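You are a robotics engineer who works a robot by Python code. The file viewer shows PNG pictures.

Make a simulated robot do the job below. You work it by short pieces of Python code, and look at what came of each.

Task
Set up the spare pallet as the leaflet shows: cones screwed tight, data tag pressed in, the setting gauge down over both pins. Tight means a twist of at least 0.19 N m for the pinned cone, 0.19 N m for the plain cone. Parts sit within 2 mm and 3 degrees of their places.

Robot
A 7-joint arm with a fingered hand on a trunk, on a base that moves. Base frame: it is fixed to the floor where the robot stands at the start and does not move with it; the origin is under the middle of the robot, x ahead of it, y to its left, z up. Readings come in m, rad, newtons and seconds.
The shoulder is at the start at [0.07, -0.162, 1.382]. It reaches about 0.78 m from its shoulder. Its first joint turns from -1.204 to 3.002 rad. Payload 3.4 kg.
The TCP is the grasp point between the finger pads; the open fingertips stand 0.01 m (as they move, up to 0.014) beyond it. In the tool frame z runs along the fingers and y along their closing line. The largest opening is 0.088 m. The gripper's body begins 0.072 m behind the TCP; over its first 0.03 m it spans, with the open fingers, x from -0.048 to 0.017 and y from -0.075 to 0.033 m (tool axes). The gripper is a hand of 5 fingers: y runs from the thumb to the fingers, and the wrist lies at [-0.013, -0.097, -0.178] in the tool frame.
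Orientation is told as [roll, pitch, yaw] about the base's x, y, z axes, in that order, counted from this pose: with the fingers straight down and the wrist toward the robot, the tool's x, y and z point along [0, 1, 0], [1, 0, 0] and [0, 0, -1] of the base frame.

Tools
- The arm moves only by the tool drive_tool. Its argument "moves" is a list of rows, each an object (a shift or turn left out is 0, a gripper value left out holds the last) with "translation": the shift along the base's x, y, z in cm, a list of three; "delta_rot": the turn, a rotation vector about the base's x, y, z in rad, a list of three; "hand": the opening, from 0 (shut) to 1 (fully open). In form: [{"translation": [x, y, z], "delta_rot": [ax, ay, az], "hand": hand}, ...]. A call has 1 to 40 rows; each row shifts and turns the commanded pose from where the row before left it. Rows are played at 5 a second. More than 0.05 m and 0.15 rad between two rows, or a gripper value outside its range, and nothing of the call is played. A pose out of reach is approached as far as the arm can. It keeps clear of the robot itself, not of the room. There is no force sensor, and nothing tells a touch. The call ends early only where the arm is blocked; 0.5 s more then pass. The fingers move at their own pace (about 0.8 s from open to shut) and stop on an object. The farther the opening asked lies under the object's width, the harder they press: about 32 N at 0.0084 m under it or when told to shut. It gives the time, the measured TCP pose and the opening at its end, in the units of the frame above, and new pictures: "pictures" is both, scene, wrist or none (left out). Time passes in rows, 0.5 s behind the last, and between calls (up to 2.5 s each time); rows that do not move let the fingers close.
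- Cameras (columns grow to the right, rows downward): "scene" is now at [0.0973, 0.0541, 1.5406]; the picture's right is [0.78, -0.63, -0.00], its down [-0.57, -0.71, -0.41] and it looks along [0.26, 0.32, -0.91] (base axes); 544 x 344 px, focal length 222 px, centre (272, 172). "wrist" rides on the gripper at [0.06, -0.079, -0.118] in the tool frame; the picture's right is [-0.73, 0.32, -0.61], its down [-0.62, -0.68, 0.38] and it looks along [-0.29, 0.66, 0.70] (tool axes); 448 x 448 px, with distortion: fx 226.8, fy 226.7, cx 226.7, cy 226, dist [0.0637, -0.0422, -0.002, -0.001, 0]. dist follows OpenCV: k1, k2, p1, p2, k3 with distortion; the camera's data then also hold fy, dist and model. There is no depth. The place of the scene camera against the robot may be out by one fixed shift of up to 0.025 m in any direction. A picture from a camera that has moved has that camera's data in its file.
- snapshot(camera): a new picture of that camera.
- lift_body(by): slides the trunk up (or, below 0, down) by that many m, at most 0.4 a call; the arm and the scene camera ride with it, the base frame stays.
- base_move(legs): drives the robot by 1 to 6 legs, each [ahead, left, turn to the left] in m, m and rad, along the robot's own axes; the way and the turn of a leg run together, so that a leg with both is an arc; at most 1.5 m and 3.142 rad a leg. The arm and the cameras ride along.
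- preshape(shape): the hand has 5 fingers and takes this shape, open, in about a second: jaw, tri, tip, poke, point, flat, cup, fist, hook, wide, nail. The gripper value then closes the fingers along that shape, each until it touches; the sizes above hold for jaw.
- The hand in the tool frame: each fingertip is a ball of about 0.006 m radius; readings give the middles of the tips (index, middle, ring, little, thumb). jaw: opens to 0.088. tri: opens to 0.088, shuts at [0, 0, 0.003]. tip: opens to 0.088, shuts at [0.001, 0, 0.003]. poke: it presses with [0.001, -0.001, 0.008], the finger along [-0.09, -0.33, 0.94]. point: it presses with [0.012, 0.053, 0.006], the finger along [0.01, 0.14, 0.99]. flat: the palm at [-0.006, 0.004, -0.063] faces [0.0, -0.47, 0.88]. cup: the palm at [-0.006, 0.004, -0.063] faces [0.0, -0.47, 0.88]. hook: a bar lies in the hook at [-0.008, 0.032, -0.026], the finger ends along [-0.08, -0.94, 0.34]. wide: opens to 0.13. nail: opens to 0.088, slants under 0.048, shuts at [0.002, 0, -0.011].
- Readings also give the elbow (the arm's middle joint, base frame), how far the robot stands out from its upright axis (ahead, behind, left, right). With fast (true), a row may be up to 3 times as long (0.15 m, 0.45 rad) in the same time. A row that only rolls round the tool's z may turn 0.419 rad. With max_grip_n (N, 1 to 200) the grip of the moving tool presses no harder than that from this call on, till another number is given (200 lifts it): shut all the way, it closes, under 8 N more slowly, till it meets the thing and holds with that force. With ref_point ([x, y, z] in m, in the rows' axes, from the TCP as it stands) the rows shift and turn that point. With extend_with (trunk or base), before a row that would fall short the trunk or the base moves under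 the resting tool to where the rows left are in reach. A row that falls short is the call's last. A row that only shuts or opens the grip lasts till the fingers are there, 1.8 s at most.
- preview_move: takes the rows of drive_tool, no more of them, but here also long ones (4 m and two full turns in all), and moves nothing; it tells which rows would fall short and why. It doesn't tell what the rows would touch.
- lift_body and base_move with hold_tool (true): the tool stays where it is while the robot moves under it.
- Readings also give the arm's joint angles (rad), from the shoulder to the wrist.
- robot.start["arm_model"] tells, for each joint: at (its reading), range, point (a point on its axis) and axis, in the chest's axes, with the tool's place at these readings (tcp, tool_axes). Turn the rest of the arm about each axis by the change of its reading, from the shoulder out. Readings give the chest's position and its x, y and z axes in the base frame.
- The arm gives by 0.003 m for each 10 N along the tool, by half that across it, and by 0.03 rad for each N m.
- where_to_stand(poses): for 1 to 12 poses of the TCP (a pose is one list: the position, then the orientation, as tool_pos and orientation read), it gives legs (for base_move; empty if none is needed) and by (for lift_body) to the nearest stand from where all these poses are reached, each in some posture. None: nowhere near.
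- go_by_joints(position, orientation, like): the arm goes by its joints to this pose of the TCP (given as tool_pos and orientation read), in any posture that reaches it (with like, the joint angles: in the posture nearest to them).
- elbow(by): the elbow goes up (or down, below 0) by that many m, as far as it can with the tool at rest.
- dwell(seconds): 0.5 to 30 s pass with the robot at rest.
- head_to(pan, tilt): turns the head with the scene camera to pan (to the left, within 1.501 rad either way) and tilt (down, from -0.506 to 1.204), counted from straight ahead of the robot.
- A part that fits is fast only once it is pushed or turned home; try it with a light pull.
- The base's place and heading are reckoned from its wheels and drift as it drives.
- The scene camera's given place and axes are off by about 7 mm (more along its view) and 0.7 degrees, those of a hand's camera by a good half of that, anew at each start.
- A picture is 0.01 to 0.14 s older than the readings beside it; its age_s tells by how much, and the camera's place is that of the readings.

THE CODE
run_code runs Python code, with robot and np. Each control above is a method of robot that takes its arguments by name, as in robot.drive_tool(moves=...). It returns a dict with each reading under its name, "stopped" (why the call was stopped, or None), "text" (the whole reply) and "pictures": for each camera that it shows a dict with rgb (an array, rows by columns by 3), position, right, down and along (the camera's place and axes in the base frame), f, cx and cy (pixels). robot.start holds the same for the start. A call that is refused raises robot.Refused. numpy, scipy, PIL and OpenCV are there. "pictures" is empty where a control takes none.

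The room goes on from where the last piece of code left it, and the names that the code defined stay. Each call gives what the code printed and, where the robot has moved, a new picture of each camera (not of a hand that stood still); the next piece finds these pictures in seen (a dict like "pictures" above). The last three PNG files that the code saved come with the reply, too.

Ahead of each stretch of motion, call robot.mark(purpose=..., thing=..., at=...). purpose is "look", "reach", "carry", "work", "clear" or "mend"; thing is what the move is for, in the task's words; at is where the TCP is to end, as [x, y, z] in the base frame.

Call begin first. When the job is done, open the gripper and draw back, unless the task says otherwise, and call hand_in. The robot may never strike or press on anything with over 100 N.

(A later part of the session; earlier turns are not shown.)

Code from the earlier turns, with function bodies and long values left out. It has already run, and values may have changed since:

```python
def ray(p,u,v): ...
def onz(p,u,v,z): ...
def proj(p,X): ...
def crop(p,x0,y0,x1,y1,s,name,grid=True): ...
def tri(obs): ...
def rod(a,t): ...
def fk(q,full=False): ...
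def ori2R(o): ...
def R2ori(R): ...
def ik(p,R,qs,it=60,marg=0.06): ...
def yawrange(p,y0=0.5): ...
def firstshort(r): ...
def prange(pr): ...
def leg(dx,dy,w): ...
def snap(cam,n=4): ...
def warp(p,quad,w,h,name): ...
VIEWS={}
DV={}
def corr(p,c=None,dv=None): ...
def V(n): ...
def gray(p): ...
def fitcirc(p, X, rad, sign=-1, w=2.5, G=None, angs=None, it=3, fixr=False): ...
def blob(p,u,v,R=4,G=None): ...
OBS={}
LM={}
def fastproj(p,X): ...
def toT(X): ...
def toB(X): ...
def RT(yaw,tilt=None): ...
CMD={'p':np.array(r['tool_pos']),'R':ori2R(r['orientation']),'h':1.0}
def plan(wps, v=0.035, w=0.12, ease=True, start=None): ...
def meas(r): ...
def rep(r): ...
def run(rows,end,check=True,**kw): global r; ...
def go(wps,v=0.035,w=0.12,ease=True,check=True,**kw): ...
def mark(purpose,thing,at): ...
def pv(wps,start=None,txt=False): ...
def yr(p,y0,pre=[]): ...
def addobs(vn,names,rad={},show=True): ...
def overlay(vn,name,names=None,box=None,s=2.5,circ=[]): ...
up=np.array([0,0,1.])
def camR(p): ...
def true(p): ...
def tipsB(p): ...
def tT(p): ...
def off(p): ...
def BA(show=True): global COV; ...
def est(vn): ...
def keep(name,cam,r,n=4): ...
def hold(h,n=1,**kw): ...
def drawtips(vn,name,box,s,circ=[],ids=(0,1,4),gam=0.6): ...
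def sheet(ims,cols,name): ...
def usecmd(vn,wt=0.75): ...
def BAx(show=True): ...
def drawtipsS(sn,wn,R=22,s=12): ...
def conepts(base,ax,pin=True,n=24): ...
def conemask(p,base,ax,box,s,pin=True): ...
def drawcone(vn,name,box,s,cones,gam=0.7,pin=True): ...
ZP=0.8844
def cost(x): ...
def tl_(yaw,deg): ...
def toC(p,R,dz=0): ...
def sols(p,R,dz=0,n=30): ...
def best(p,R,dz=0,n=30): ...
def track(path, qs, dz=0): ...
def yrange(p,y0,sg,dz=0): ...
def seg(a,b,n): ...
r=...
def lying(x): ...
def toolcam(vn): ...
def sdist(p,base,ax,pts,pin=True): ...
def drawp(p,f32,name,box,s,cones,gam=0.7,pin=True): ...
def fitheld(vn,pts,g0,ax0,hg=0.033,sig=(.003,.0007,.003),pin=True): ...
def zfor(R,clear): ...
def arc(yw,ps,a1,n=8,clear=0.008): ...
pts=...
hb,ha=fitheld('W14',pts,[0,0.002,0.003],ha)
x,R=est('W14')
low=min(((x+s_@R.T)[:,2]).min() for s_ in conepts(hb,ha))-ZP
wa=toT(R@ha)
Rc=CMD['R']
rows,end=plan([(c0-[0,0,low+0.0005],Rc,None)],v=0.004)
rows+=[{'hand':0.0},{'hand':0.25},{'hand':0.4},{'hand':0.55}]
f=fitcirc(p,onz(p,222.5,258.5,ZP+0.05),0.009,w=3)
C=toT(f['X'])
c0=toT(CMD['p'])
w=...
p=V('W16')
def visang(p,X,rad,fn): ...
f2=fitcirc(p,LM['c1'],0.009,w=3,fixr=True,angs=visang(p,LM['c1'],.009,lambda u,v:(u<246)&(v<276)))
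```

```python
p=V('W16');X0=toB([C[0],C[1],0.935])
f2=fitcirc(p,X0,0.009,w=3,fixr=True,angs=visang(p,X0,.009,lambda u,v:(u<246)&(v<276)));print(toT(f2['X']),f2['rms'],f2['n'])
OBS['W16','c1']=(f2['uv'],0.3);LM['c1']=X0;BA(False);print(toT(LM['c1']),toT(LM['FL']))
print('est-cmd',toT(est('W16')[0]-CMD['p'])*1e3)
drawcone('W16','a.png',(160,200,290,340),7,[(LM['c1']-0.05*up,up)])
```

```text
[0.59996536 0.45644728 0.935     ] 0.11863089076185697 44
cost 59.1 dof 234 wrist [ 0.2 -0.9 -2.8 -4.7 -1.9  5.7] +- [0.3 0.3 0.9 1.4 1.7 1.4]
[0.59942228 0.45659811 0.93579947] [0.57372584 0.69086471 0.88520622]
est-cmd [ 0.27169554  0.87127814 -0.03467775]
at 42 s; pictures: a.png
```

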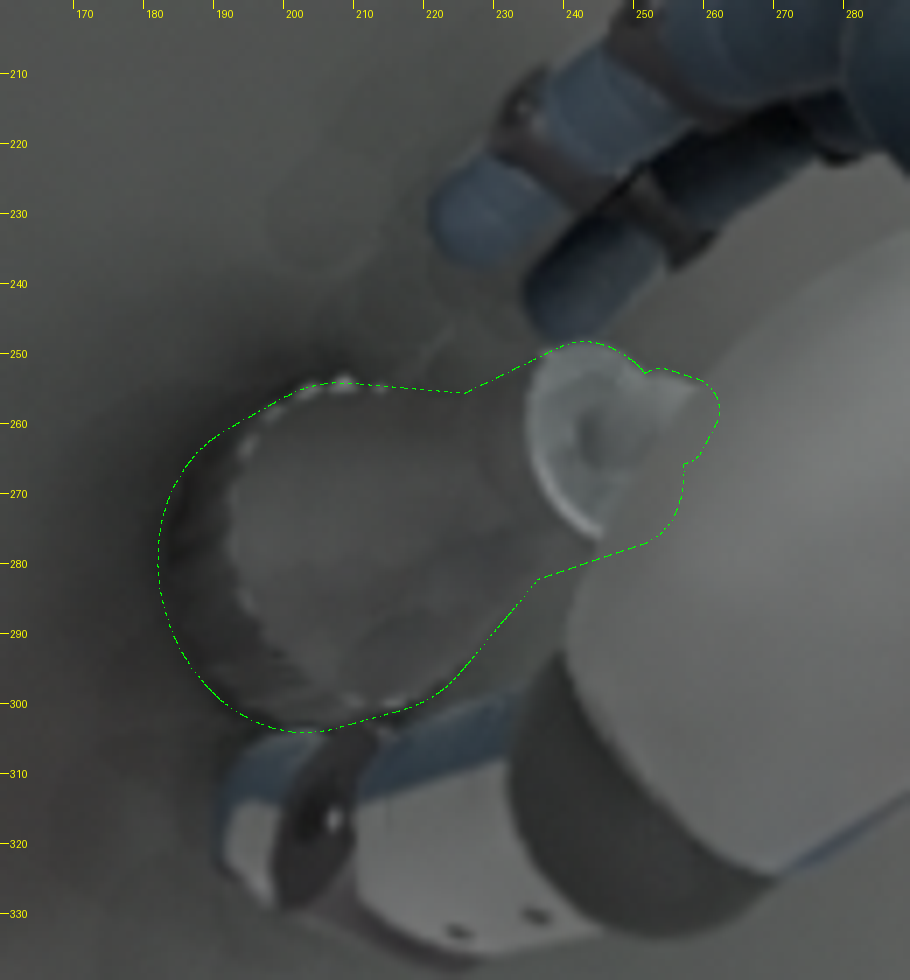

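```python
ZP=0.8852;CMD['p']=CMD['p']+toB([0.0002,0.0006,0])
C=np.r_[toT(LM['c1'])[:2],ZP];yv=toT(RT(0.45)[:,1])
tg=C+[0,0,0.0095]-0.0005*yv
rows,end=plan([(tg,0.45,0.52)],v=0.01)
run(rows+[{'hand':0.52},{'hand':0.0}],{**end,'h':0.0},max_grip_n=7)
print(r['fingertips'])
keep('W17','wrist',r);usecmd('W17');DV['W17']=np.zeros(6)
addobs('W17',['BL','sBL','sBM'],show=False);BA(False);print('est-cmd',toT(est('W17')[0]-CMD['p'])*1e3)
drawcone('W17','a.png',(170,210,290,330),8,[(LM['c1']-0.0505*up,up)])
```

```text
t 43.5 p [0.5994 0.4549 0.8971] o [ 0.002 -0.007  0.446] err mm [ 0.5 -1.4  2.4] mrad [ 5. -5. -4.] gap 0.0358 stop None
[[0.0076, 0.023, 0.004], [-0.0067, 0.0211, 0.0026], [-0.0206, -0.0054, -0.047], [-0.0309, -0.0065, -0.0519], [0.0001, -0.026, 0.0026]]
cost 150.5 dof 240 wrist [ 0.3 -0.8 -2.7 -4.4 -2.4  5.9] +- [0.3 0.3 0.9 1.4 1.6 1.3]
est-cmd [-0.18470916  0.75035738  0.83713042]
at 43 s; pictures: scene, wrist, a.png
```

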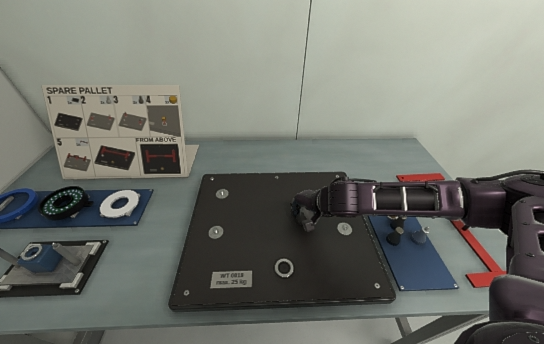

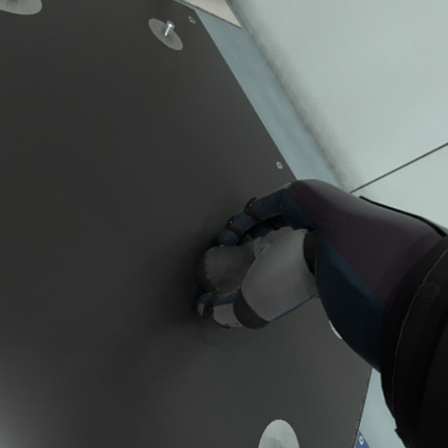

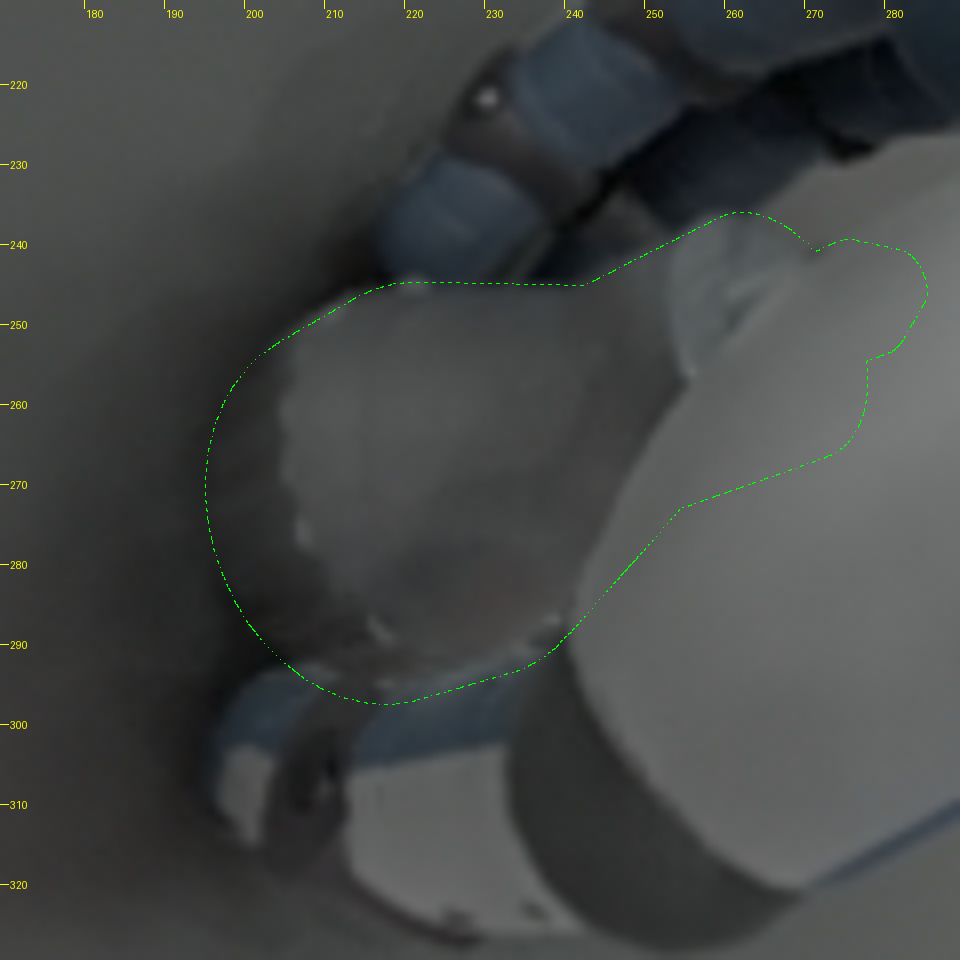

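```python
OBS.pop(('W17','sBL'));BA(False);print('est-cmd',toT(est('W17')[0]-CMD['p'])*1e3)
x,R=est('W17');HB0=R.T@(LM['c1']-0.0505*up-x);print('base in tool',HB0.round(4))
c0=toT(CMD['p'])
mark('carry','pinned cone to the front-left stud',toT(LM['FL'])+[0,0,0.02])
rows,end=plan([(c0+[0,0.002,0.008],0.45,None),(c0+[-0.003,0.03,0.02],0.6,None)],v=0.012,w=0.08)
run([{'hand':0.0}]+rows,end,max_grip_n=20);print(r['fingertips'])
keep('W18','wrist',r);usecmd('W18');DV['W18']=np.zeros(6)
a=drawp(toolcam('W17'),VIEWS['W17']['f32'],'a.png',(185,220,280,320),8,[(HB0,np.array([0,0,-1.]))],gam=.55)
b=drawp(toolcam('W18'),VIEWS['W18']['f32'],'a.png',(185,220,280,320),8,[(HB0,np.array([0,0,-1.]))],gam=.55)
sheet([a,b],2,'a.png')
```

```text
cost 77.5 dof 238 wrist [ 0.3 -0.8 -2.7 -4.  -2.2  6.5] +- [0.3 0.3 0.9 1.4 1.6 1.3]
est-cmd [-0.22732089  0.86736906  0.95223487]
base in tool [-0.001   0.0002  0.0104]
t 45.2 p [0.5968 0.4845 0.9158] o [0.003 0.004 0.603] err mm [ 0.8 -1.9  1.1] mrad [0. 5. 3.] gap 0.0187 stop None
[[0.0084, 0.0114, 0.0033], [-0.0064, 0.0163, 0.0036], [-0.0206, -0.006, -0.052], [-0.0303, -0.0059, -0.0574], [0.0002, -0.022, 0.0021]]
at 45 s; pictures: scene, wrist, a.png
```

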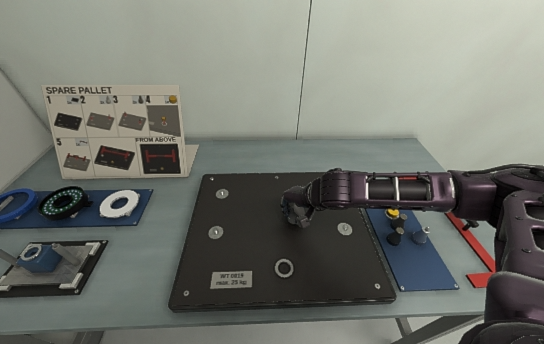

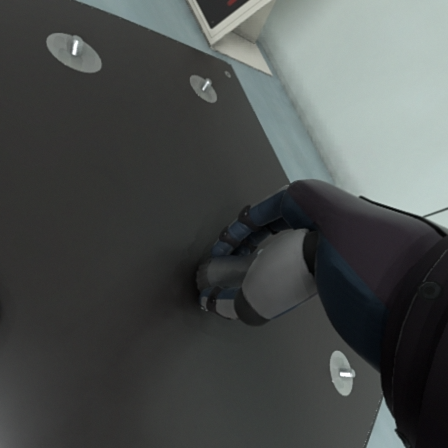

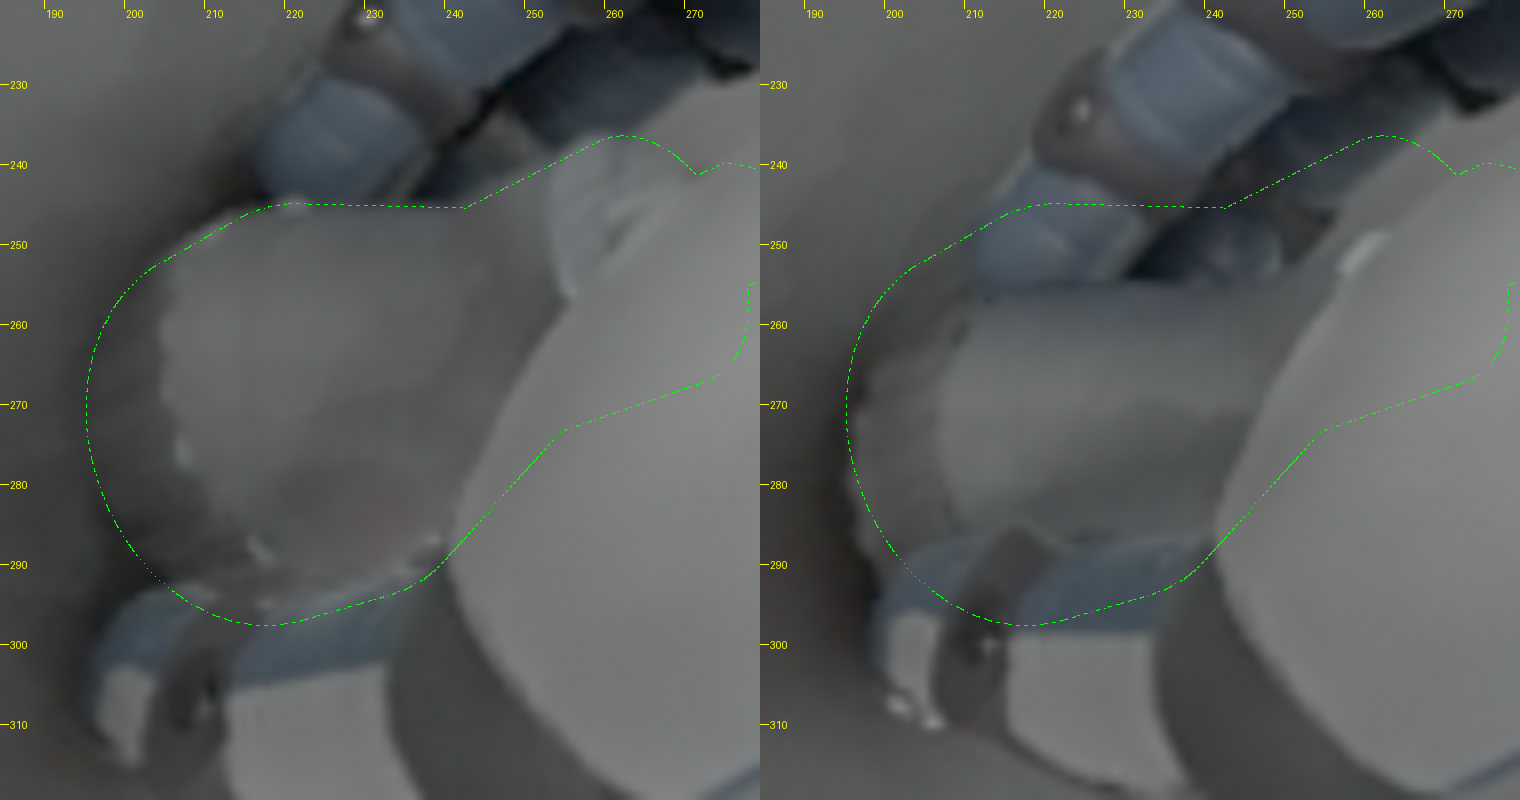

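```python
pts=[(215,256),(230,254.7),(245,255.3),(252,253.5),(260,249),(196,278),(197.3,287),(199,266),(205,260)]
hb,ha=fitheld('W18',pts,[-0.005,-0.003,0.003],[0,0,-1.],hg=0.0074,sig=(.002,.001,.003))
drawp(toolcam('W18'),VIEWS['W18']['f32'],'a.png',(185,220,280,320),10,[(hb,ha)],gam=.55)
x,R=est('W18');low=min(((x+s_@R.T)[:,2]).min() for s_ in conepts(hb,ha))-ZP;print(low,np.degrees(np.arccos(-ha[2])))
keep('S18','scene',r);crop(VIEWS['S18'],270,185,330,245,12,'b.png')
```

```text
base [-0.0047 -0.0038  0.0138] axis [-0.086  0.077 -0.993] grip pt [-0.0053 -0.0033  0.0064] sd [0.5 0.8 1.4] [3.2 4.1] res [ 0.2  0.4  0.1  0.5 -0.6  0.   0.2 -0.2 -0.4]
0.01369897838945866 6.634996057856351
at 45 s; pictures: a.png, b.png
```

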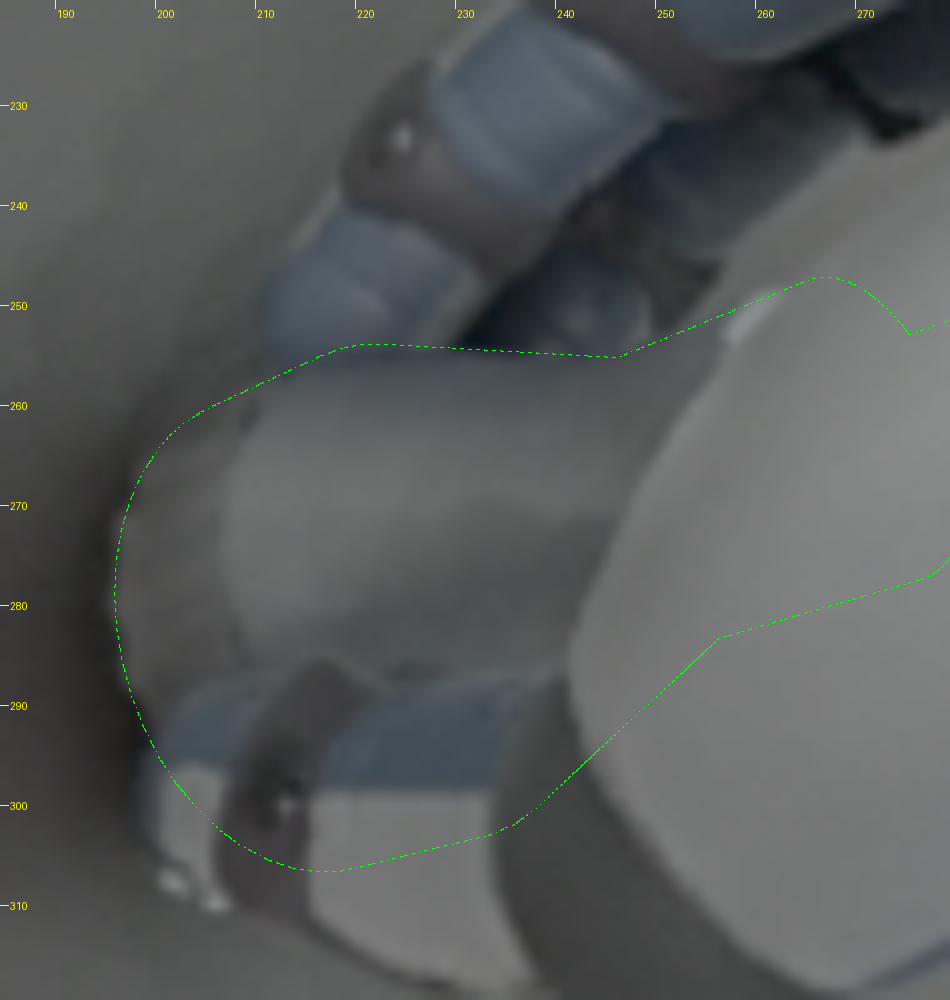

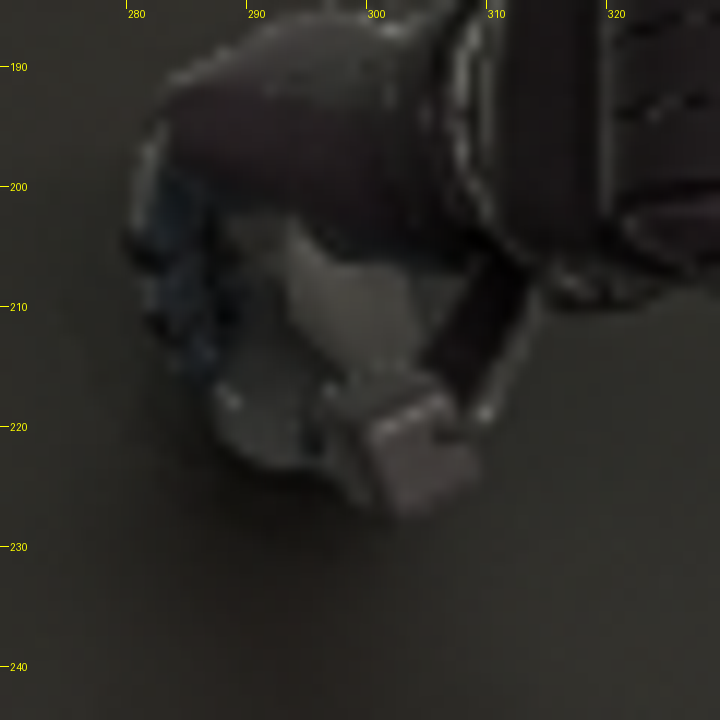

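```python
c0=toT(CMD['p']);mark('mend','pinned cone: set down to grip anew',c0-[0,0,0.0155])
rows,end=plan([(c0-[0,0,0.0155],0.6,None)],v=0.008)
run(rows+[{'hand':0.0},{'hand':0.45},{'hand':0.62}],{**end,'h':0.62});print(r['fingertips'])
keep('W19','wrist',r);usecmd('W19');DV['W19']=np.zeros(6)
addobs('W19',['FL','BL','sBL','BR']);addobs('W18',['FL','BL','sBL','BR']);BA(False);print('est-cmd',toT(est('W19')[0]-CMD['p'])*1e3)
drawp(toolcam('W19'),VIEWS['W19']['f32'],'a.png',(185,220,280,320),10,[(np.array([-.005,-.003,0.014]),np.array([0,0,-1.]))],gam=.55)
```

```text
t 47.5 p [0.5964 0.4871 0.8982] o [0.001 0.004 0.603] err mm [ 0.4  0.7 -1. ] mrad [-1.  4.  3.] gap 0.0542 stop None
[[0.0079, 0.0321, 0.0033], [-0.0069, 0.0331, 0.0041], [-0.0207, -0.0063, -0.047], [-0.0302, -0.0072, -0.052], [-0.0011, -0.0334, 0.0033]]
W19 FL [77.4 34.4] -> [78.36 32.56] r 0.0193 0.12 69
W19 BL [209.9  77.7] -> [210.78  76.72] r 0.0194 0.12 67
W19 sBL [233.5  64.1] -> [235.3   62.77]
W19 BR [356.5 372.1] -> [357.29 372.24] r 0.0192 0.14 68
W18 FL [75.4 52.7] -> [74.77 52.13] r 0.0191 0.1 69
W18 BL [203.6  88.8] -> [203.44  88.49] r 0.0193 0.11 69
W18 sBL [227.5  74. ] -> [229.1   73.14]
W18 BR [340.9 371.5] -> [341.09 371.9 ] r 0.0192 0.12 68
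cost 103.2 dof 254 wrist [ 0.4 -0.8 -2.8 -4.2 -3.   6. ] +- [0.3 0.3 0.9 1.3 1.5 1.2]
est-cmd [-0.11610124 -0.20952006 -0.88958329]
at 48 s; pictures: scene, wrist, a.png
```

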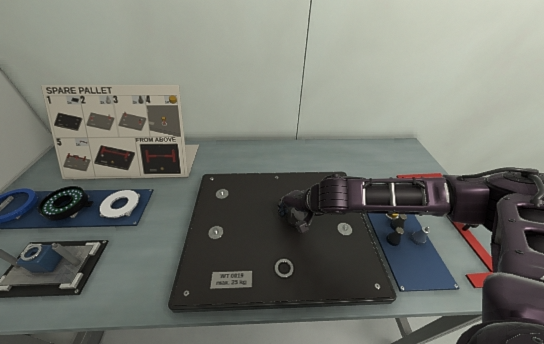

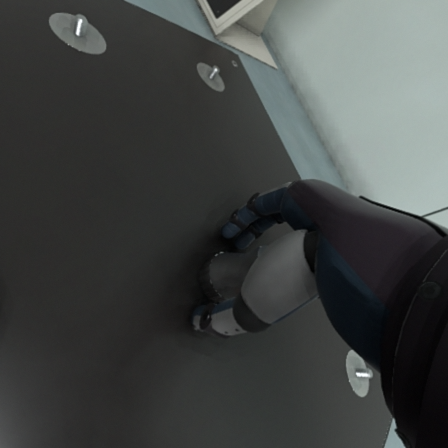

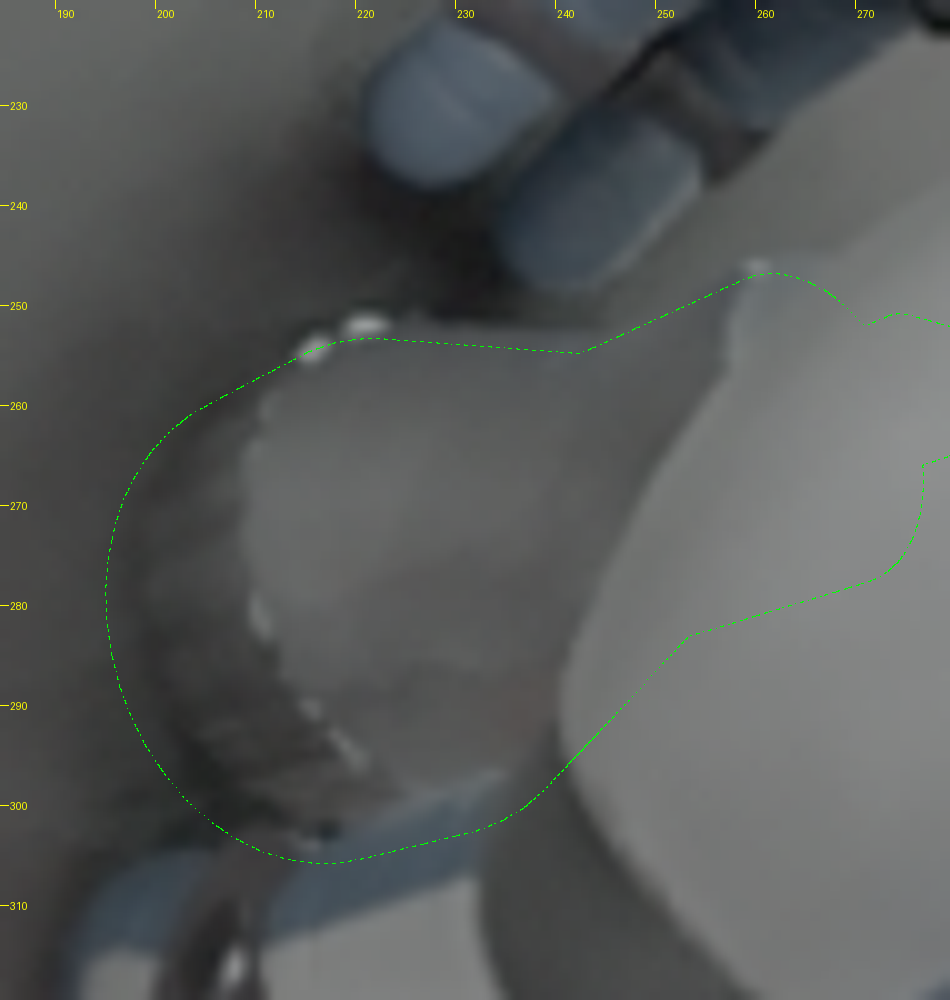

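```python
for v in('W18','W19'):OBS.pop((v,'sBL'))
BA(False)
def rim(vn,X0,h=0.0125,rad=0.0163,sel=lambda u,v,c:(u<c[0]-6)&(v<c[1]+14),sign=-1):
    p=V(vn);X=np.array(X0)+h*up;c=proj(p,X)[0]
    f=fitcirc(p,X,rad,w=3,fixr=True,sign=sign,angs=visang(p,X,rad,lambda u,v:sel(u,v,c)));return f['X']-h*up,f
b17=LM['c1']-0.0505*up
for vn in('W16','W17'):
    X,f=rim(vn,b17);print(vn,(toT(X-b17)*1e3).round(2),f['rms'],f['n'])
x,R=est('W19');X0=x+R@[-0.0076,-0.0004,0.0];X0[2]=ZP
X,f=rim('W19',X0);print(toT(X),(R.T@(X-x)).round(4),f['rms'],f['n'],toT(x-CMD['p'])*1e3)
drawcone('W19','a.png',(185,220,280,320),10,[(X,up)],gam=.55);C2=X
```

```text
cost 81.7 dof 250 wrist [ 0.3 -0.8 -2.8 -4.  -2.5  6.3] +- [0.3 0.3 0.9 1.3 1.5 1.2]
W16 [1.22 0.42 0.  ] 0.227357045823842 29
W17 [-0.44  1.19  0.  ] 0.4353562609695758 28
[0.59872006 0.48148169 0.8852    ] [-0.0055 -0.0002  0.0131] 0.33319450592674893 29 [-0.07091753 -0.2342235  -0.88382706]
at 48 s; pictures: a.png
```

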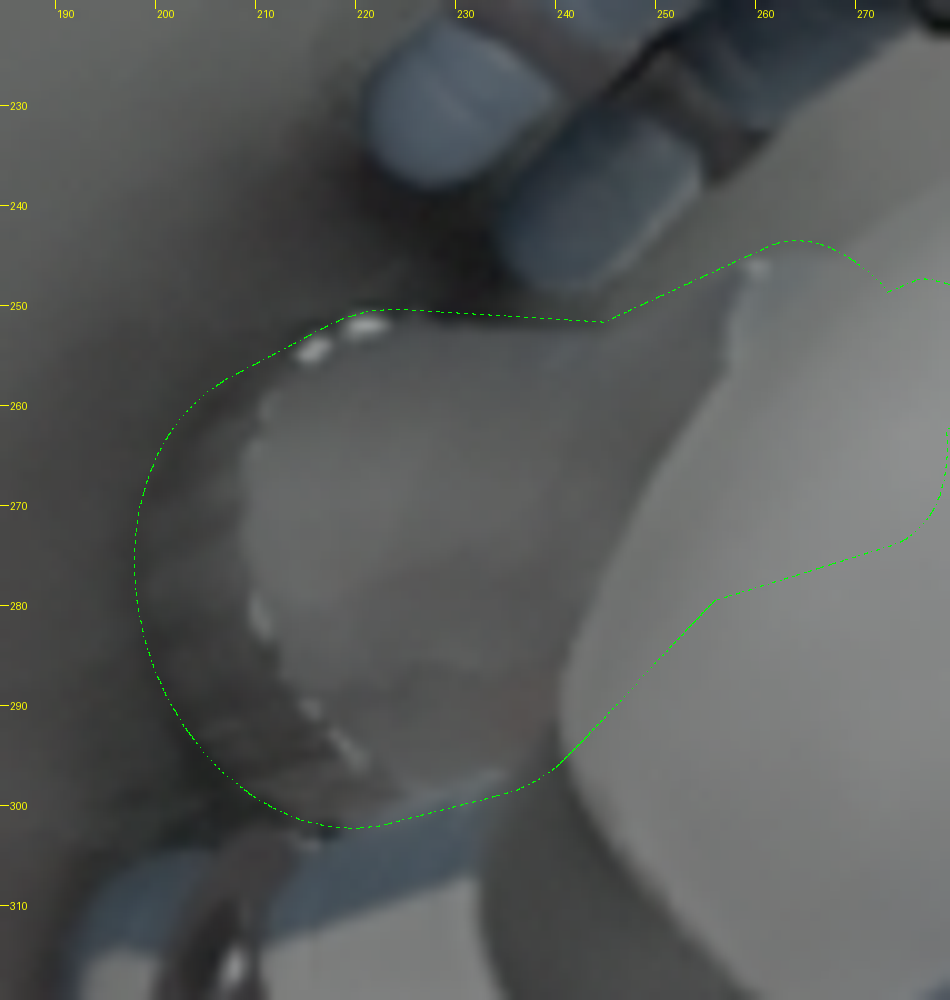

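```python
x,R=est('W19');C2=x+R@[-0.0066,-0.0008,0];C2[2]=ZP
tg=toT(C2-R@[0.0003,-0.001,0]);tg[2]=ZP+0.0095
mark('mend','pinned cone: grip it by its foot',tg)
rows,end=plan([(tg,0.6,0.52)],v=0.005)
run(rows+[{'hand':0.44},{'hand':0.35},{'hand':0.35},{'hand':0.35}],{**end,'h':0.35},max_grip_n=200);print(r['fingertips'])
keep('W20','wrist',r);usecmd('W20');DV['W20']=np.zeros(6)
addobs('W20',['FL','BL','BR'],show=False);BA(False);print('est-cmd',toT(est('W20')[0]-CMD['p'])*1e3)
x,R=est('W20');print(R.T@(C2-x))
drawcone('W20','a.png',(185,220,280,320),10,[(C2,up)],gam=.55)
```

```text
t 50.6 p [0.5996 0.4812 0.8982] o [ 0.005 -0.003  0.602] err mm [-0.4  0.6  3.5] mrad [6. 0. 2.] gap 0.0305 stop None
[[0.0067, 0.0238, 0.003], [-0.0082, 0.0222, 0.0032], [-0.0217, -0.0051, -0.0514], [-0.031, -0.0059, -0.0555], [-0.0006, -0.0177, 0.0021]]
cost 89.9 dof 256 wrist [ 0.3 -0.8 -2.6 -4.2 -2.4  6.1] +- [0.3 0.3 0.9 1.3 1.5 1.2]
est-cmd [-0.02138231  0.33814146  1.91166955]
[-2.42287158e-05 -1.19265711e-03  1.14096721e-02]
at 51 s; pictures: scene, wrist, a.png
```

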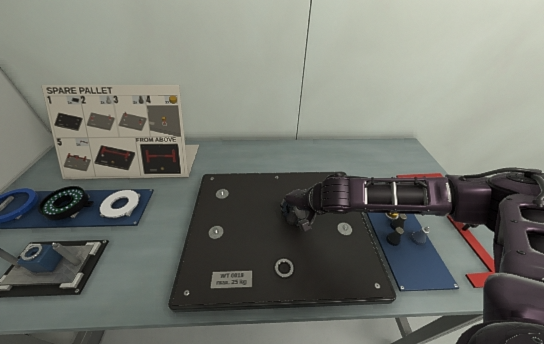

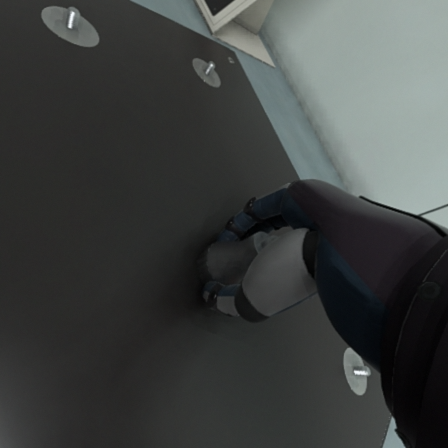

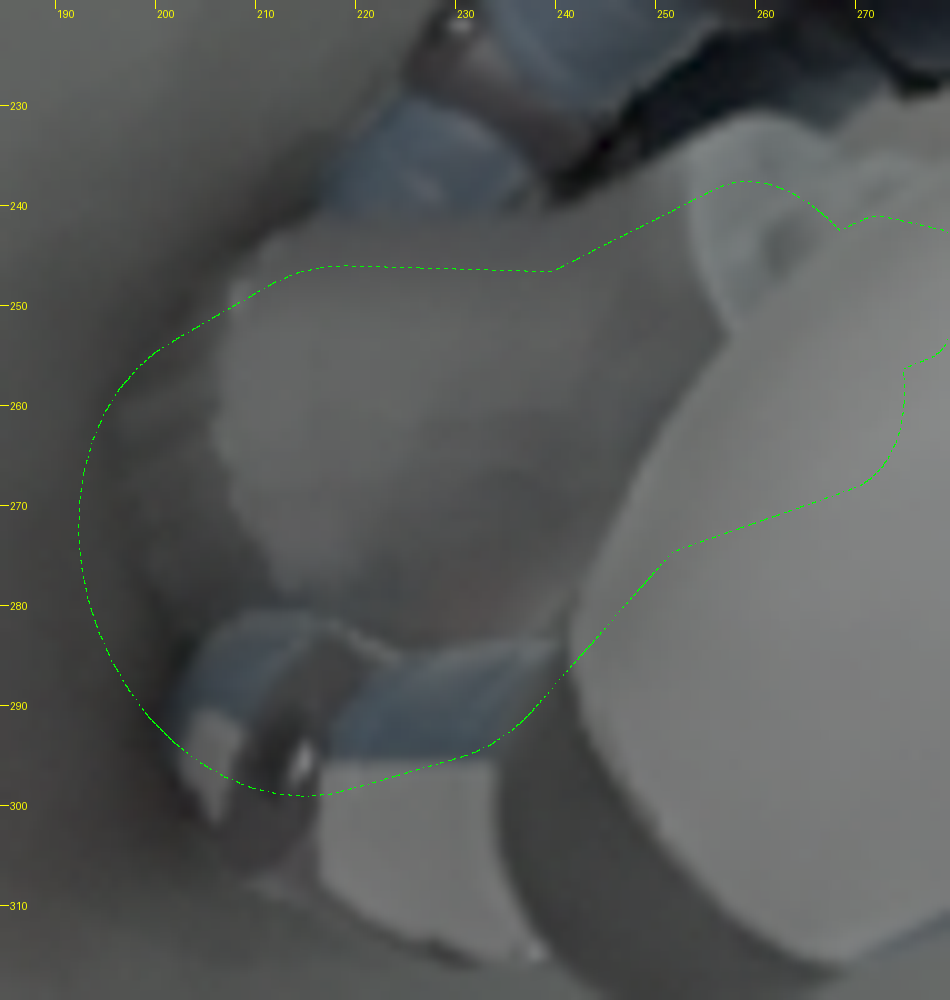

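```python
c0=toT(CMD['p'])
mark('carry','pinned cone to the front-left stud',toT(LM['FL'])+[0,0,0.02])
go([(c0+[0,0.002,0.008],0.6,None),(c0+[-0.005,0.05,0.017],0.8,None)],v=0.015,w=0.08);print(r['fingertips'])
keep('W21','wrist',r);usecmd('W21');DV['W21']=np.zeros(6)
HB=np.array([0,0.0035,0.0114]);DN=np.array([0,0,-1.])
def two(a,b,cones,name='a.png',box=(185,220,280,320),s=8,pin=True):
    sheet([drawp(toolcam(v),VIEWS[v]['f32'],name,box,s,cones,gam=.55,pin=pin) for v in(a,b)],2,name)
two('W20','W21',[(HB,DN)])
```

```text
t 52.2 p [0.5952 0.5292 0.9111] o [ 0.002 -0.003  0.8  ] err mm [ 0.2 -1.4 -0.6] mrad [ 4. -1.  0.] gap 0.032 stop None
[[0.0068, 0.0212, 0.0032], [-0.0082, 0.0222, 0.0032], [-0.0209, -0.0059, -0.0459], [-0.0302, -0.0076, -0.0523], [0.0001, -0.0221, 0.0019]]
at 52 s; pictures: scene, wrist, a.png
```

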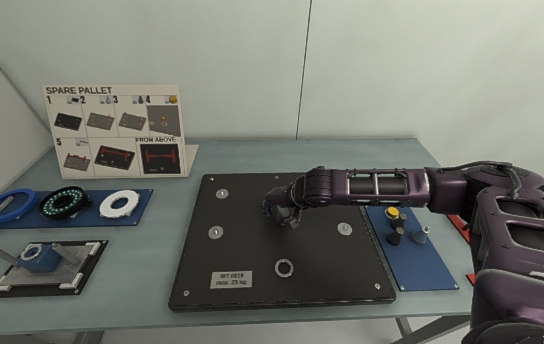

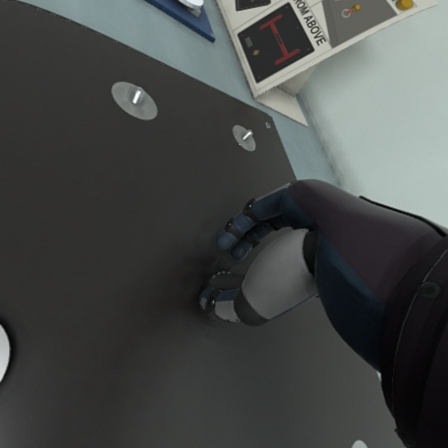

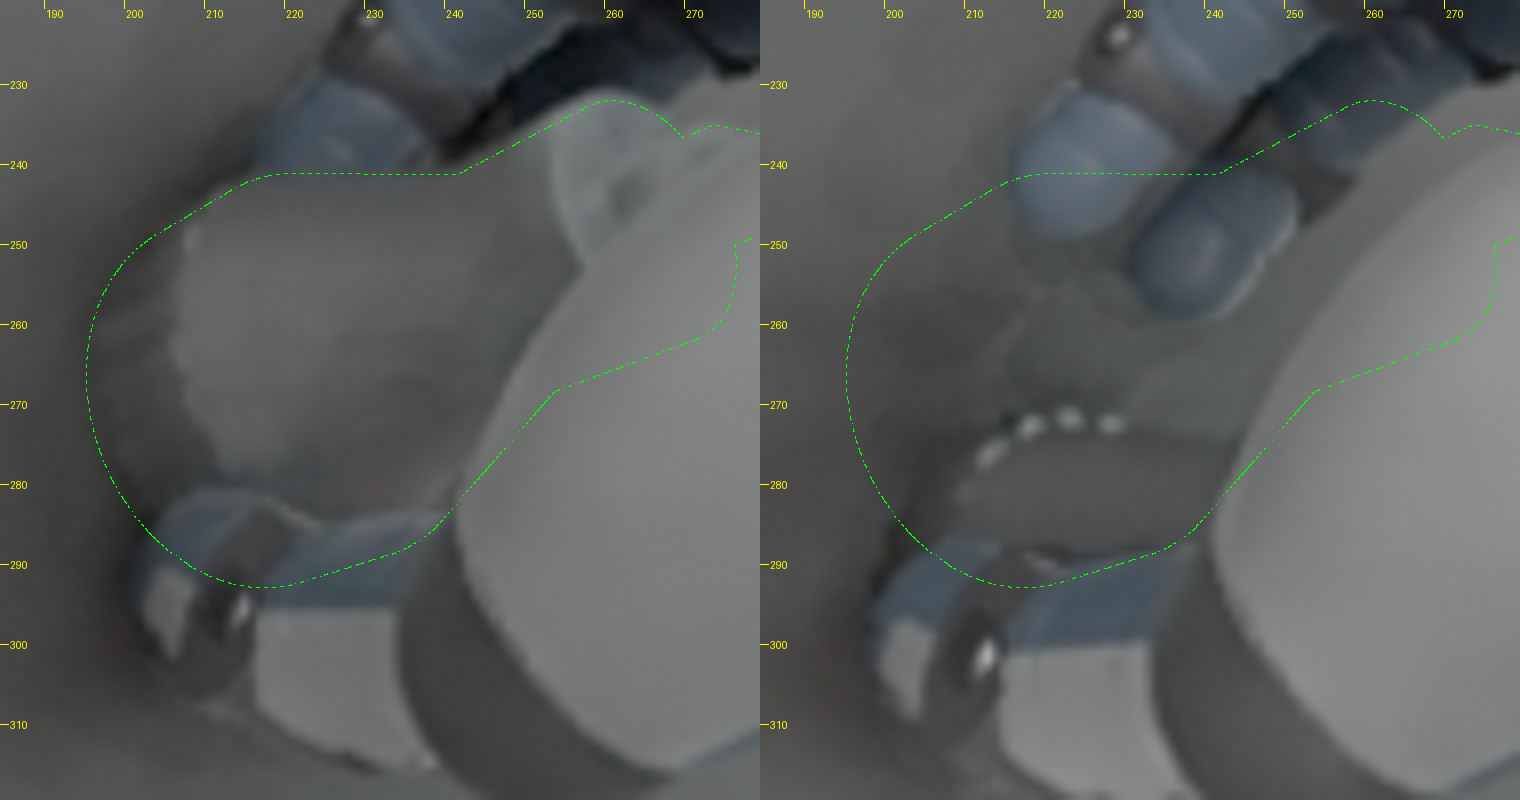

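```python
addobs('W21',['FL','BL'],show=False);BA(False);x,R=est('W21');print(toT(x-CMD['p'])*1e3)
keep('S21','scene',r);addobs('S21',['BL','FL','FR','sBL','sFL','sFR'],show=False);BA(False)
# highlights on the rim lie at a known offset from the foot's centre (as in W19)
hl=onz(V('W19'),220.8,251.8,ZP+0.0125);d19=est('W19')[1].T@(C2-hl);print(d19)
C3=onz(V('W21'),222.5,271.5,ZP+0.0125)+R@d19;C3[2]=ZP;print(toT(C3),R.T@(C3-x))
drawcone('W21','a.png',(180,230,290,345),8,[(C3,up)],gam=.55)
drawcone('S21','b.png',(255,185,315,245),14,[(C3,up)],gam=.5)
```

```text
cost 91.8 dof 260 wrist [ 0.3 -0.8 -2.9 -4.2 -2.4  6.1] +- [0.3 0.3 0.9 1.3 1.5 1.2]
[ 0.0690293  -1.08194847 -0.26812522]
cost 94.5 dof 272 wrist [ 0.3 -0.8 -2.9 -4.2 -2.5  6.1] +- [0.3 0.3 0.9 1.3 1.5 1.2]
[-0.0133974  -0.01094296  0.01253755]
[0.60691887 0.51215567 0.8852    ] [-0.02057754 -0.00417135  0.02624543]
at 52 s; pictures: a.png, b.png
```

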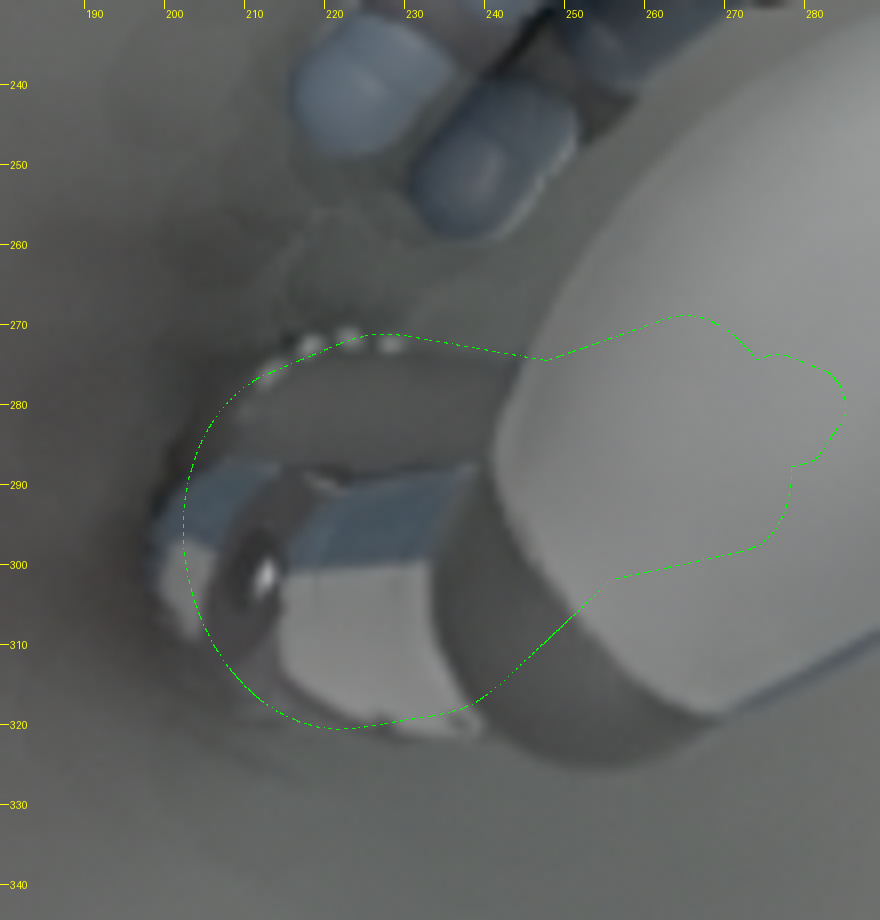

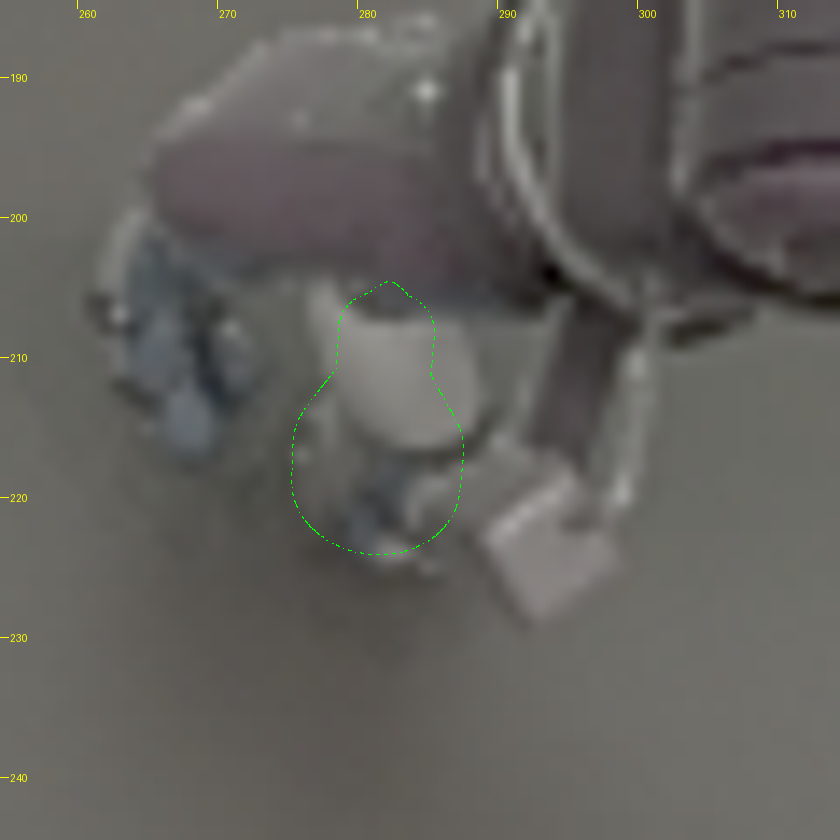

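```python
c0=toT(CMD['p']);C=toT(C3)
mark('mend','pinned cone: change to a fingertip pinch',C+[0,0,0.08])
go([(c0+[0,0,0.03],0.8,0.55),(C+[0,0,0.08],0.8,0.8)],v=0.025)
r=robot.preshape(shape='tip');CMD['h']=1.0;print(r['fingertips'],r['finger_gap']);rep(r)
keep('W22','wrist',r);usecmd('W22');DV['W22']=np.zeros(6)
addobs('W22',['FL','BL','sBL']);BA(False);print('est-cmd',toT(est('W22')[0]-CMD['p'])*1e3)
drawcone('W22','a.png',(130,220,250,340),8,[(C3,up)],gam=.55)
```

```text
t 53.5 p [0.6093 0.5133 0.9666] o [ 0.    -0.003  0.8  ] err mm [2.4 1.1 1.4] mrad [ 2. -2.  0.] gap 0.0689 stop None
[[0.0003, 0.05, 0.0024], [-0.0072, -0.003, -0.0393], [-0.0207, -0.0059, -0.0471], [-0.0302, -0.0076, -0.0523], [0.0003, -0.0496, 0.0011]] 0.0821
t 54.4 p [0.6082 0.511  0.9657] o [ 0.002 -0.003  0.799] err mm [ 1.3 -1.1  0.5] mrad [ 4. -1. -1.] gap 0.0821 stop None
W22 FL [102.9 123.8] -> [102.33 123.22] r 0.0192 0.11 72
W22 BL [209.7 151. ] -> [209.24 150.44] r 0.0193 0.1 71
W22 sBL [235.8 137.6] -> [235.3  137.08]
cost 95.8 dof 278 wrist [ 0.3 -0.8 -3.  -4.3 -2.5  6.1] +- [0.3 0.3 0.9 1.3 1.4 1.2]
est-cmd [ 0.37806604 -0.68185124  0.16509853]
at 54 s; pictures: scene, wrist, a.png
```

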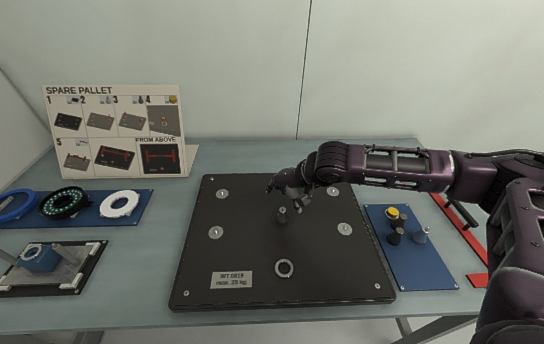

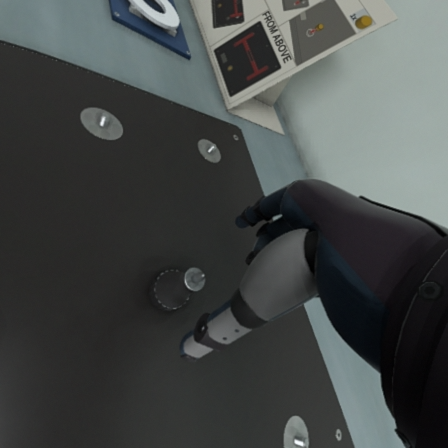

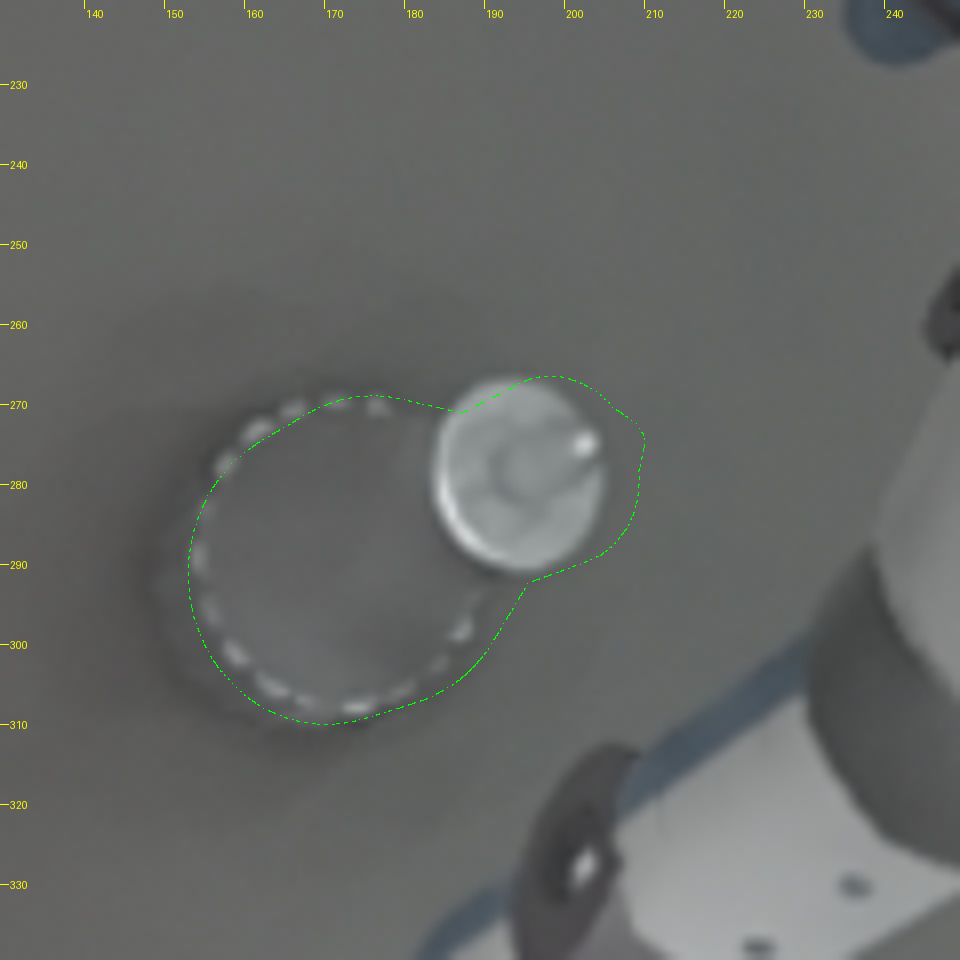

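```python
p=V('W22');f=fitcirc(p,onz(p,193.8,278.7,ZP+0.0505),0.009,w=3);print(toT(f['X']),f['r'],f['rms'],f['n'])
LM['c2']=f['X'].copy();C=toT(f['X']);R=RT(0.8)
tg=toT(f['X']-R@[0.0005,0,-0.007])
mark('mend','pinned cone: pinch its neck',tg)
go([(tg,0.8,0.36)],v=0.015);print(r['fingertips'])
keep('W23','wrist',r);usecmd('W23');DV['W23']=np.zeros(6)
addobs('W23',['FL','BL'],show=False);BA(False);x,R=est('W23');print('est-cmd',toT(x-CMD['p'])*1e3,'top in tool',(R.T@(LM['c2']-x)).round(4))
p=V('W23');f2=fitcirc(p,LM['c2'],0.009,w=3,fixr=True);print('direct',(R.T@(f2['X']-x)).round(4),f2['rms'],f2['n'])
drawtips('W23','a.png',(165,215,275,325),9,circ=[(LM['c2'],.009),(LM['c2']-0.038*up,.0165)],ids=(0,4))
```

```text
[0.60212431 0.51248748 0.9357    ] 0.008841446983990864 0.12563590511036354 70
t 55.7 p [0.603  0.5093 0.9294] o [ 0.    -0.003  0.799] err mm [ 0.5 -2.8  0.7] mrad [ 2. -2. -1.] gap 0.0324 stop None
[[0.0002, 0.0157, 0.0018], [-0.0069, -0.0029, -0.0393], [-0.0207, -0.0059, -0.0471], [-0.0311, -0.0065, -0.0529], [-0.0001, -0.0223, 0.0024]]
cost 99.4 dof 282 wrist [ 0.3 -0.8 -3.3 -4.3 -2.7  6. ] +- [0.3 0.3 0.9 1.3 1.4 1.2]
est-cmd [ 0.19303909 -1.2400477  -0.61343979] top in tool [ 0.0015  0.0008 -0.0076]
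direct [ 0.002   0.0009 -0.0076] 0.2414117128751861 52
at 56 s; pictures: scene, wrist, a.png
```

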